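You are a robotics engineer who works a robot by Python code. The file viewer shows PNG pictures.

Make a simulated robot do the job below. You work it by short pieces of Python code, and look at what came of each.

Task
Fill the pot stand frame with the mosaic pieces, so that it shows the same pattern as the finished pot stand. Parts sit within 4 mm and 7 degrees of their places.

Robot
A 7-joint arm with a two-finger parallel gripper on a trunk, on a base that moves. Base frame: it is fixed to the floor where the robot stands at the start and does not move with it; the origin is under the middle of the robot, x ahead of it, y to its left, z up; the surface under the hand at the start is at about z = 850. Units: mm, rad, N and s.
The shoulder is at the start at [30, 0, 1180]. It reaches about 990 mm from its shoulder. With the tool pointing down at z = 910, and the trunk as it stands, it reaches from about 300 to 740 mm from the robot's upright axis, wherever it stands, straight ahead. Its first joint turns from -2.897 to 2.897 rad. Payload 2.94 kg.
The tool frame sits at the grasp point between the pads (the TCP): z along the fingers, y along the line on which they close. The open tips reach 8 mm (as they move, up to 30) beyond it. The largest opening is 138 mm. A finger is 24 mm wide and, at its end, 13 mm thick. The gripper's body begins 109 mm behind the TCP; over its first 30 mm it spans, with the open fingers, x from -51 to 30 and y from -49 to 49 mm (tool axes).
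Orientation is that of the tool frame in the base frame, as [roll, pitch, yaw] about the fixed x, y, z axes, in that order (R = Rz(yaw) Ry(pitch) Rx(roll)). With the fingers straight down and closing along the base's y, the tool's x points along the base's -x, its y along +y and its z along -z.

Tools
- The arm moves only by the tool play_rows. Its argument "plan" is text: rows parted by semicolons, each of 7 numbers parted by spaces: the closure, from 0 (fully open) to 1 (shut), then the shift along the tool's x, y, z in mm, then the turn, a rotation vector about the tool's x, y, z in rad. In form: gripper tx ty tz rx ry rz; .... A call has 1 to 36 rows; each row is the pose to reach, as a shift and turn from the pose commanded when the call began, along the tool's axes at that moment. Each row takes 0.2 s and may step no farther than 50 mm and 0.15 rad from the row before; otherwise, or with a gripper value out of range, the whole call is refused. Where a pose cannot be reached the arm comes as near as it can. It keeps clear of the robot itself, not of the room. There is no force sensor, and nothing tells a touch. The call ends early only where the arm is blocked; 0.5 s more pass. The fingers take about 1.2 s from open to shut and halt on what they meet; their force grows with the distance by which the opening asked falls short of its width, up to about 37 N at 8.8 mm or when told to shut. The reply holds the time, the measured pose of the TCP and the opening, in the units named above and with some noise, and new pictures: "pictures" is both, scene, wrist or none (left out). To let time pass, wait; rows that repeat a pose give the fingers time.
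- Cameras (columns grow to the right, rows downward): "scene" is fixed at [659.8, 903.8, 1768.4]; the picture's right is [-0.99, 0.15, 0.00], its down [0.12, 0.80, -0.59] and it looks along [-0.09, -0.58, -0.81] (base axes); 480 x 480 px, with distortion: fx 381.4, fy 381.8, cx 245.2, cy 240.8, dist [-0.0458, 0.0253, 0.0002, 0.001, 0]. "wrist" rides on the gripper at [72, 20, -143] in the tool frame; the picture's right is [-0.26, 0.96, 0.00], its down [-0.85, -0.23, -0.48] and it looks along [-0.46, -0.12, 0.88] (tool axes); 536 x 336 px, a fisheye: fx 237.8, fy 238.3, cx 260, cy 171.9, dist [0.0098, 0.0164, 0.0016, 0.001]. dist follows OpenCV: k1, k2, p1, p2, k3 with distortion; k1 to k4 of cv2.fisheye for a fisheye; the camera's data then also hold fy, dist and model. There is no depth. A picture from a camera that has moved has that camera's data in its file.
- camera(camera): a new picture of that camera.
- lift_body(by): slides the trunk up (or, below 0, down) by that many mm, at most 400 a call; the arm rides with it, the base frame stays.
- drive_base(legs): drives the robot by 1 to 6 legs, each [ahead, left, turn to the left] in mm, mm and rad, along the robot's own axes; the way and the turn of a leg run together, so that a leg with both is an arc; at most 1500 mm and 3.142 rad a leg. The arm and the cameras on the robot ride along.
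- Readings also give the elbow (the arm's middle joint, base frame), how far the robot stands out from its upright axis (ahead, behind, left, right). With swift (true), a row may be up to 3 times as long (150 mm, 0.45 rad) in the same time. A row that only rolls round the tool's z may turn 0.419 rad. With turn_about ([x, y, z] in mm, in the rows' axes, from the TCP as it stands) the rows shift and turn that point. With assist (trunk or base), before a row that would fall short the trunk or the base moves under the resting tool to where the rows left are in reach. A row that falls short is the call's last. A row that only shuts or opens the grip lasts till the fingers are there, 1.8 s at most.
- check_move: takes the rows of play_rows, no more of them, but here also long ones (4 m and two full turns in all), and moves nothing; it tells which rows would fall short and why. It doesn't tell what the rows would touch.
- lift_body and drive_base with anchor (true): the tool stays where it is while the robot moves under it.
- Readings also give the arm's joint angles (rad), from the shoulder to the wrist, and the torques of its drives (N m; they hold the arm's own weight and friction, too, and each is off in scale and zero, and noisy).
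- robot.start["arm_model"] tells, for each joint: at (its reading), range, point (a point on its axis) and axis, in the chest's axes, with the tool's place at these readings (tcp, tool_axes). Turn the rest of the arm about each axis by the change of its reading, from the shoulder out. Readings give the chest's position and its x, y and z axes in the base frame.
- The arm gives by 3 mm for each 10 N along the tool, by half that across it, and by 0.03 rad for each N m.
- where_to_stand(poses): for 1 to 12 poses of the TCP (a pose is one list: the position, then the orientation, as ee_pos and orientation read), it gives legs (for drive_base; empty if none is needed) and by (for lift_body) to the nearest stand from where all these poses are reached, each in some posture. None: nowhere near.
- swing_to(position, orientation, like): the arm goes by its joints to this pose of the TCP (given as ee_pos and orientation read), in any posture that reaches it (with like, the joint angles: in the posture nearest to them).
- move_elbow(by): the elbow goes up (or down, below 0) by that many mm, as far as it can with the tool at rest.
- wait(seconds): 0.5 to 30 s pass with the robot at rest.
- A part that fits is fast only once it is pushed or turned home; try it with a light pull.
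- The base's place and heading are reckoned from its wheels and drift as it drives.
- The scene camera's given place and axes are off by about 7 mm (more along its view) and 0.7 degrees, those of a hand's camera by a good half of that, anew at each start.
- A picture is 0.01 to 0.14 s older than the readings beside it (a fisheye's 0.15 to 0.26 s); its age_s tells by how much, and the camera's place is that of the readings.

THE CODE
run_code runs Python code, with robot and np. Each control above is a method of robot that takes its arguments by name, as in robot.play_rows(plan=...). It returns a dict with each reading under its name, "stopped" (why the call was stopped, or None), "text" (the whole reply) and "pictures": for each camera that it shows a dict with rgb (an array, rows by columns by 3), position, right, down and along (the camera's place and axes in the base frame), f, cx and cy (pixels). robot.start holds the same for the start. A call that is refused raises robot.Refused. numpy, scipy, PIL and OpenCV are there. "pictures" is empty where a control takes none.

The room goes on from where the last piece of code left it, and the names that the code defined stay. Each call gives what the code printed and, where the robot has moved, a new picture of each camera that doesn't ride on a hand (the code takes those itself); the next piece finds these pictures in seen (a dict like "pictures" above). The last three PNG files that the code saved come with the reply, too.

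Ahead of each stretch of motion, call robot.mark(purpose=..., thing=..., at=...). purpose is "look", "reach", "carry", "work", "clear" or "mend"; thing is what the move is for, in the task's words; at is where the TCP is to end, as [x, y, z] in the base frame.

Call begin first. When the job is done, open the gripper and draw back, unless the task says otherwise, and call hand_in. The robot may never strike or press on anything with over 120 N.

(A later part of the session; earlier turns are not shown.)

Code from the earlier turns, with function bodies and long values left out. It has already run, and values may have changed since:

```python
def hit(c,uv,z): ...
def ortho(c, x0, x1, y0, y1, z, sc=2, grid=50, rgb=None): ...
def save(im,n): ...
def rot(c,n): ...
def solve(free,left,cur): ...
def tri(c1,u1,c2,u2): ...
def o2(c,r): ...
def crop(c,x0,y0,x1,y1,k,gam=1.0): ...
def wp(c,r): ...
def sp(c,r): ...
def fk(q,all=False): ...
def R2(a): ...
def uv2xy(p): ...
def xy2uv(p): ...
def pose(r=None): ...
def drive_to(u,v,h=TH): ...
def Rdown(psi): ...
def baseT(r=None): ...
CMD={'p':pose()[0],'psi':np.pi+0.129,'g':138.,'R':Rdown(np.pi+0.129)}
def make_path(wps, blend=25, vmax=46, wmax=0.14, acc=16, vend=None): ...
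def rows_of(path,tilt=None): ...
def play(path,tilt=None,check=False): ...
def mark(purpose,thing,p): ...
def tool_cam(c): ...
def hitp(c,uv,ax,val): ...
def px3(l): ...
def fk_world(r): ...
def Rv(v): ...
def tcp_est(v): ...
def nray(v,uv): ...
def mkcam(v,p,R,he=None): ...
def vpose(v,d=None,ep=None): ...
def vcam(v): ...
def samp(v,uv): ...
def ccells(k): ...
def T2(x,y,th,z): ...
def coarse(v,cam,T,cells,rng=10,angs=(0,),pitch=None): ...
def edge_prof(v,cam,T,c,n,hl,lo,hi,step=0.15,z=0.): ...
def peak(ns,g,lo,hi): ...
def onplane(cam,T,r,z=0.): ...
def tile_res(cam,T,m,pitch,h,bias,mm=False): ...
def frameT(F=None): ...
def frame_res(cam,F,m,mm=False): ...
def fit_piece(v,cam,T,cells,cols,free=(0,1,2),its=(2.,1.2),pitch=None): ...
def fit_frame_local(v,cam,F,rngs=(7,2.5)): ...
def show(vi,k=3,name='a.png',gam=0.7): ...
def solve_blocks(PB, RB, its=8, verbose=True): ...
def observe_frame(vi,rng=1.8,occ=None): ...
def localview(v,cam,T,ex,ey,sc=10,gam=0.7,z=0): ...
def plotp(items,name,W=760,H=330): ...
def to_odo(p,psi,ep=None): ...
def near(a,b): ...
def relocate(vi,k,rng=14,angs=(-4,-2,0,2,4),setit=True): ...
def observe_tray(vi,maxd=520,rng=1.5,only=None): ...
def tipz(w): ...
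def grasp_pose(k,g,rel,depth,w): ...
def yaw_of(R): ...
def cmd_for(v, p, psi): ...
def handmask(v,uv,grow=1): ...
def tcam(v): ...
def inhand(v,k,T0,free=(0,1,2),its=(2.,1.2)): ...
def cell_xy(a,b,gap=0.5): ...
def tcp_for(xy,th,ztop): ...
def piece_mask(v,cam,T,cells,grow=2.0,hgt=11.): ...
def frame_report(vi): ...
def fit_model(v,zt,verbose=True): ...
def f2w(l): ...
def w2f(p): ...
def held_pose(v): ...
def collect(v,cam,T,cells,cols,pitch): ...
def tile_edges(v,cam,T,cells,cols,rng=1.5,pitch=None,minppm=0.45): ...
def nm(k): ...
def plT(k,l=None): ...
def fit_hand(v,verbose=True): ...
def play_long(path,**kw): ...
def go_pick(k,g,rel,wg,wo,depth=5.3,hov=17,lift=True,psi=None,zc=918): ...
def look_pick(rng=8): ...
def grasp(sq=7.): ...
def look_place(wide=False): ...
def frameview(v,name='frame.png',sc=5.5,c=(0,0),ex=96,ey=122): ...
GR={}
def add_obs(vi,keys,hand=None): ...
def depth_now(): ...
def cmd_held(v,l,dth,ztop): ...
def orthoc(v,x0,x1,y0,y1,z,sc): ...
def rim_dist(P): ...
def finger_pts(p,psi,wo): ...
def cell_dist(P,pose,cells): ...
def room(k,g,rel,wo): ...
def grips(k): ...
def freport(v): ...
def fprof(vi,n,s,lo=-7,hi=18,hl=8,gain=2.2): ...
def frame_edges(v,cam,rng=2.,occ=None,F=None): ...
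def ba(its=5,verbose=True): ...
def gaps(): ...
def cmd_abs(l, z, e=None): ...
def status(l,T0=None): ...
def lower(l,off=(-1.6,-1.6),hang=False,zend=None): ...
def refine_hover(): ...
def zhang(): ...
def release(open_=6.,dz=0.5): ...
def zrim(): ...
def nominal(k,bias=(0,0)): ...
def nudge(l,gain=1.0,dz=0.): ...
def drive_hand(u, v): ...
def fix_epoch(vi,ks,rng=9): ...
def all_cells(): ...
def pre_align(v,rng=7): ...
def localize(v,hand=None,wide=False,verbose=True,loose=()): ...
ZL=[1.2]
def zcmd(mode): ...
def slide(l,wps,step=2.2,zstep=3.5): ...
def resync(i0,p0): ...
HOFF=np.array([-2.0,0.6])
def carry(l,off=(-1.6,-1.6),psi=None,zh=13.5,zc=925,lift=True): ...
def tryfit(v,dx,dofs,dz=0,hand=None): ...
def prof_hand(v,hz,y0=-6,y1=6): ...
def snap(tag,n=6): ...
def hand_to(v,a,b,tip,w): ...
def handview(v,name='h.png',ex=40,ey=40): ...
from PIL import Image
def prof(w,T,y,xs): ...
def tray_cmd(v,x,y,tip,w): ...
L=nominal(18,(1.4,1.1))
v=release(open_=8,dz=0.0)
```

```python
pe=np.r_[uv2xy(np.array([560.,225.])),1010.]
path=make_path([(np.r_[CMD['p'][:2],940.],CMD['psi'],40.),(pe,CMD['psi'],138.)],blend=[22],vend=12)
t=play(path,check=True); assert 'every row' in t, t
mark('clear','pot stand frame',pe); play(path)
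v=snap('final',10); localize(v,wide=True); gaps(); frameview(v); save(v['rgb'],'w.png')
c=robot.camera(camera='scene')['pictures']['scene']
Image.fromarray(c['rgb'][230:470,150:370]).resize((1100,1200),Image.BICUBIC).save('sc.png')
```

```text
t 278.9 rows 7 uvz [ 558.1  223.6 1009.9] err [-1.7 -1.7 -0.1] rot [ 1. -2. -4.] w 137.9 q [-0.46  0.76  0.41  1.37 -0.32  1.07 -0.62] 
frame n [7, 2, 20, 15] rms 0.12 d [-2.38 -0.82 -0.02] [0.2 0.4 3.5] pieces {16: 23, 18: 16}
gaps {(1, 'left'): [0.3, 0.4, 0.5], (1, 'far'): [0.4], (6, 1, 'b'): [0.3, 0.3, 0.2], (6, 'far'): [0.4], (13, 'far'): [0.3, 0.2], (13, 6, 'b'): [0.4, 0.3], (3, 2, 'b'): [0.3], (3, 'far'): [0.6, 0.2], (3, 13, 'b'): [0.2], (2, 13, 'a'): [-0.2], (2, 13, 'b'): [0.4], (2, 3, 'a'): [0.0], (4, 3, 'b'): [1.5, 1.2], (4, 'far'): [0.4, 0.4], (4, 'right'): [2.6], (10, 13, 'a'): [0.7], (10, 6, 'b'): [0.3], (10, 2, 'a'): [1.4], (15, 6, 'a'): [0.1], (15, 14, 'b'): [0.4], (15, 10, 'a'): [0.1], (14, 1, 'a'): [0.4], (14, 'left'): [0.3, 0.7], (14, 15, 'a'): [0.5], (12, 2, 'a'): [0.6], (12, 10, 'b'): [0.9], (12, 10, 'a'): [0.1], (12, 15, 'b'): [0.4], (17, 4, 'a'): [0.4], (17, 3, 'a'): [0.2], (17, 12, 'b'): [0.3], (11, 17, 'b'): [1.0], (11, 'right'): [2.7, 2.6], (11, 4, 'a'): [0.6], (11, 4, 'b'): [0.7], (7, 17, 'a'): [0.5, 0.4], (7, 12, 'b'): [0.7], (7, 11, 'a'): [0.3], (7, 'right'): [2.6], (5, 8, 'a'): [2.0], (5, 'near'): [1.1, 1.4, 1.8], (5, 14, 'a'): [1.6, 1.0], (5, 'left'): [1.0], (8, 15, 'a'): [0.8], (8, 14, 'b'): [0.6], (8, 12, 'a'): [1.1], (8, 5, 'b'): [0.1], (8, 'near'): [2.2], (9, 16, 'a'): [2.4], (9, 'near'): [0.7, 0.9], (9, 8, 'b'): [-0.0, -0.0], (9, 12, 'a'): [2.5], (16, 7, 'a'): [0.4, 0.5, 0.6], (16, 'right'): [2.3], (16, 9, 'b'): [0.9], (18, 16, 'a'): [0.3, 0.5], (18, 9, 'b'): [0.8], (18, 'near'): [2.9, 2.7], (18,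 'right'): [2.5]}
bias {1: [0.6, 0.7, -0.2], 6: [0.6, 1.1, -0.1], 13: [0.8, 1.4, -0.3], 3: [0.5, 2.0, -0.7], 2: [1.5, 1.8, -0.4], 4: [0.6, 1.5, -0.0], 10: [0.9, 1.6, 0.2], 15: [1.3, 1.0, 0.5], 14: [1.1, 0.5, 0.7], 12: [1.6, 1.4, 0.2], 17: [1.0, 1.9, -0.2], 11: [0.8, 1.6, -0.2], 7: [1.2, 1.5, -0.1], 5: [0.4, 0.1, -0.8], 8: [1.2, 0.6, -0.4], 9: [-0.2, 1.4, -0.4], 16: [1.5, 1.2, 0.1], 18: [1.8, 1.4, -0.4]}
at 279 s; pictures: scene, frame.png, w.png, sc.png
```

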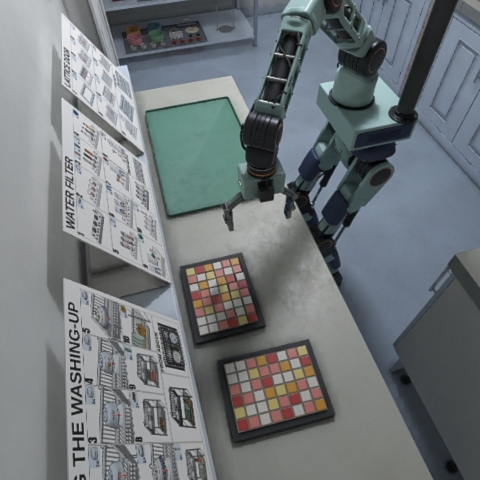

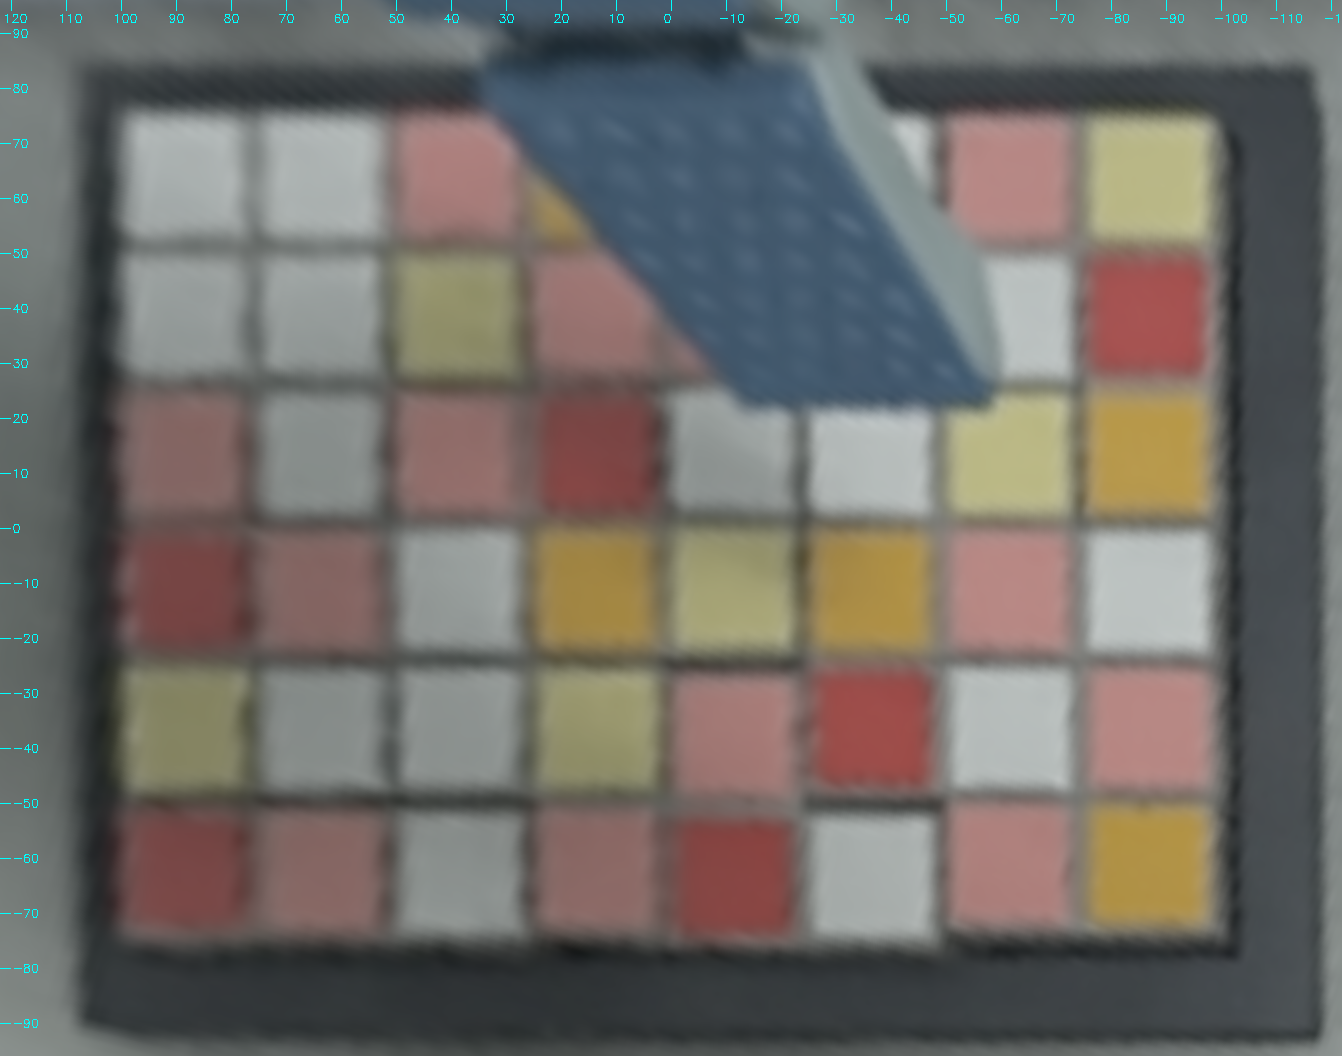

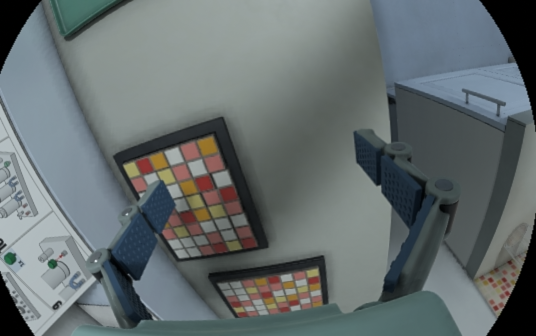

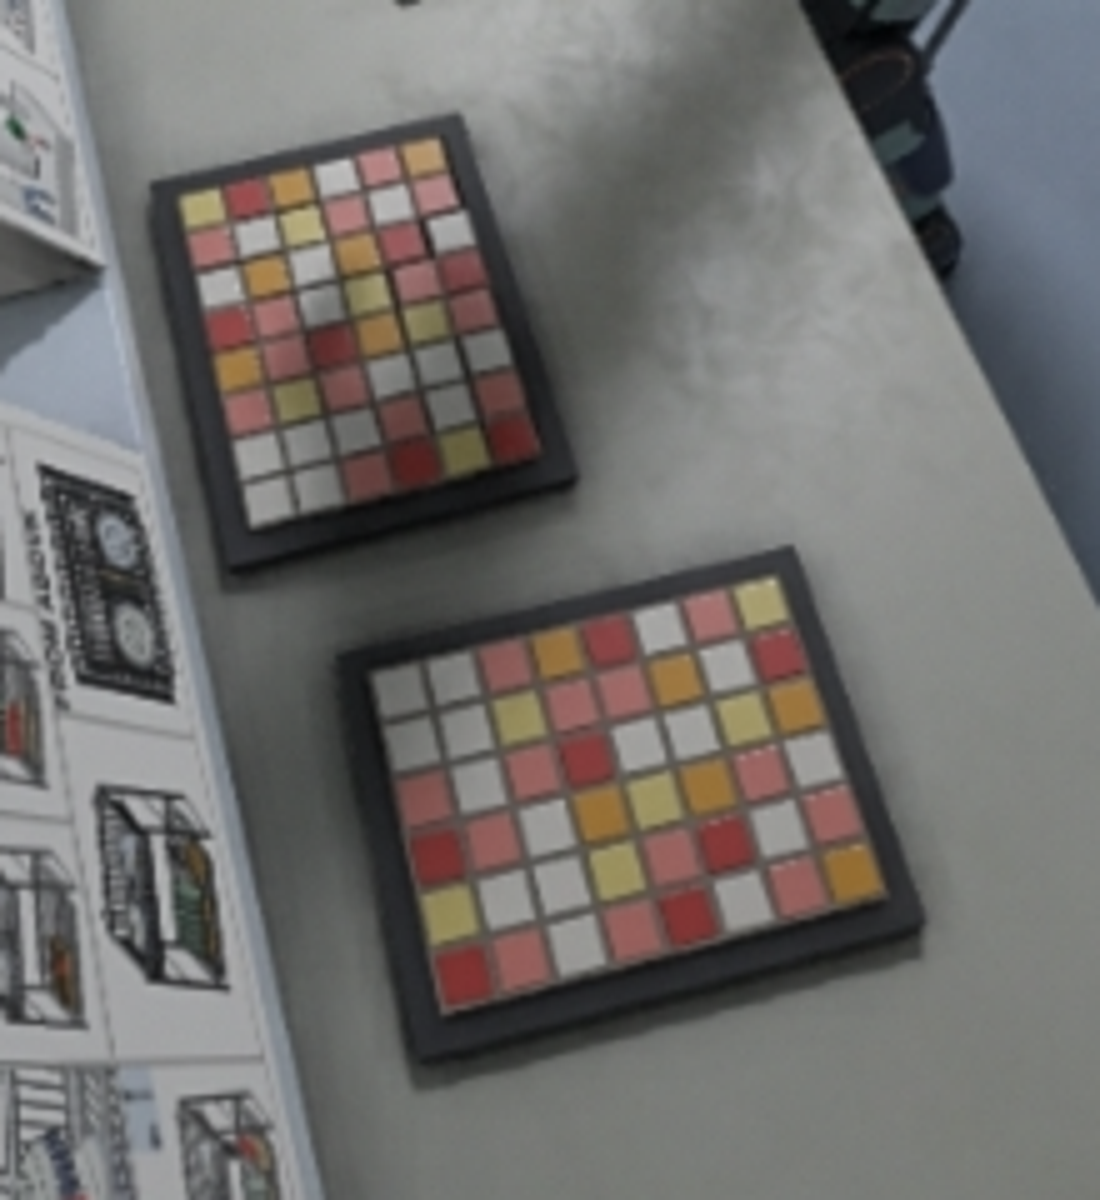

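Request:
hand_in()

```text
Handed in.
```

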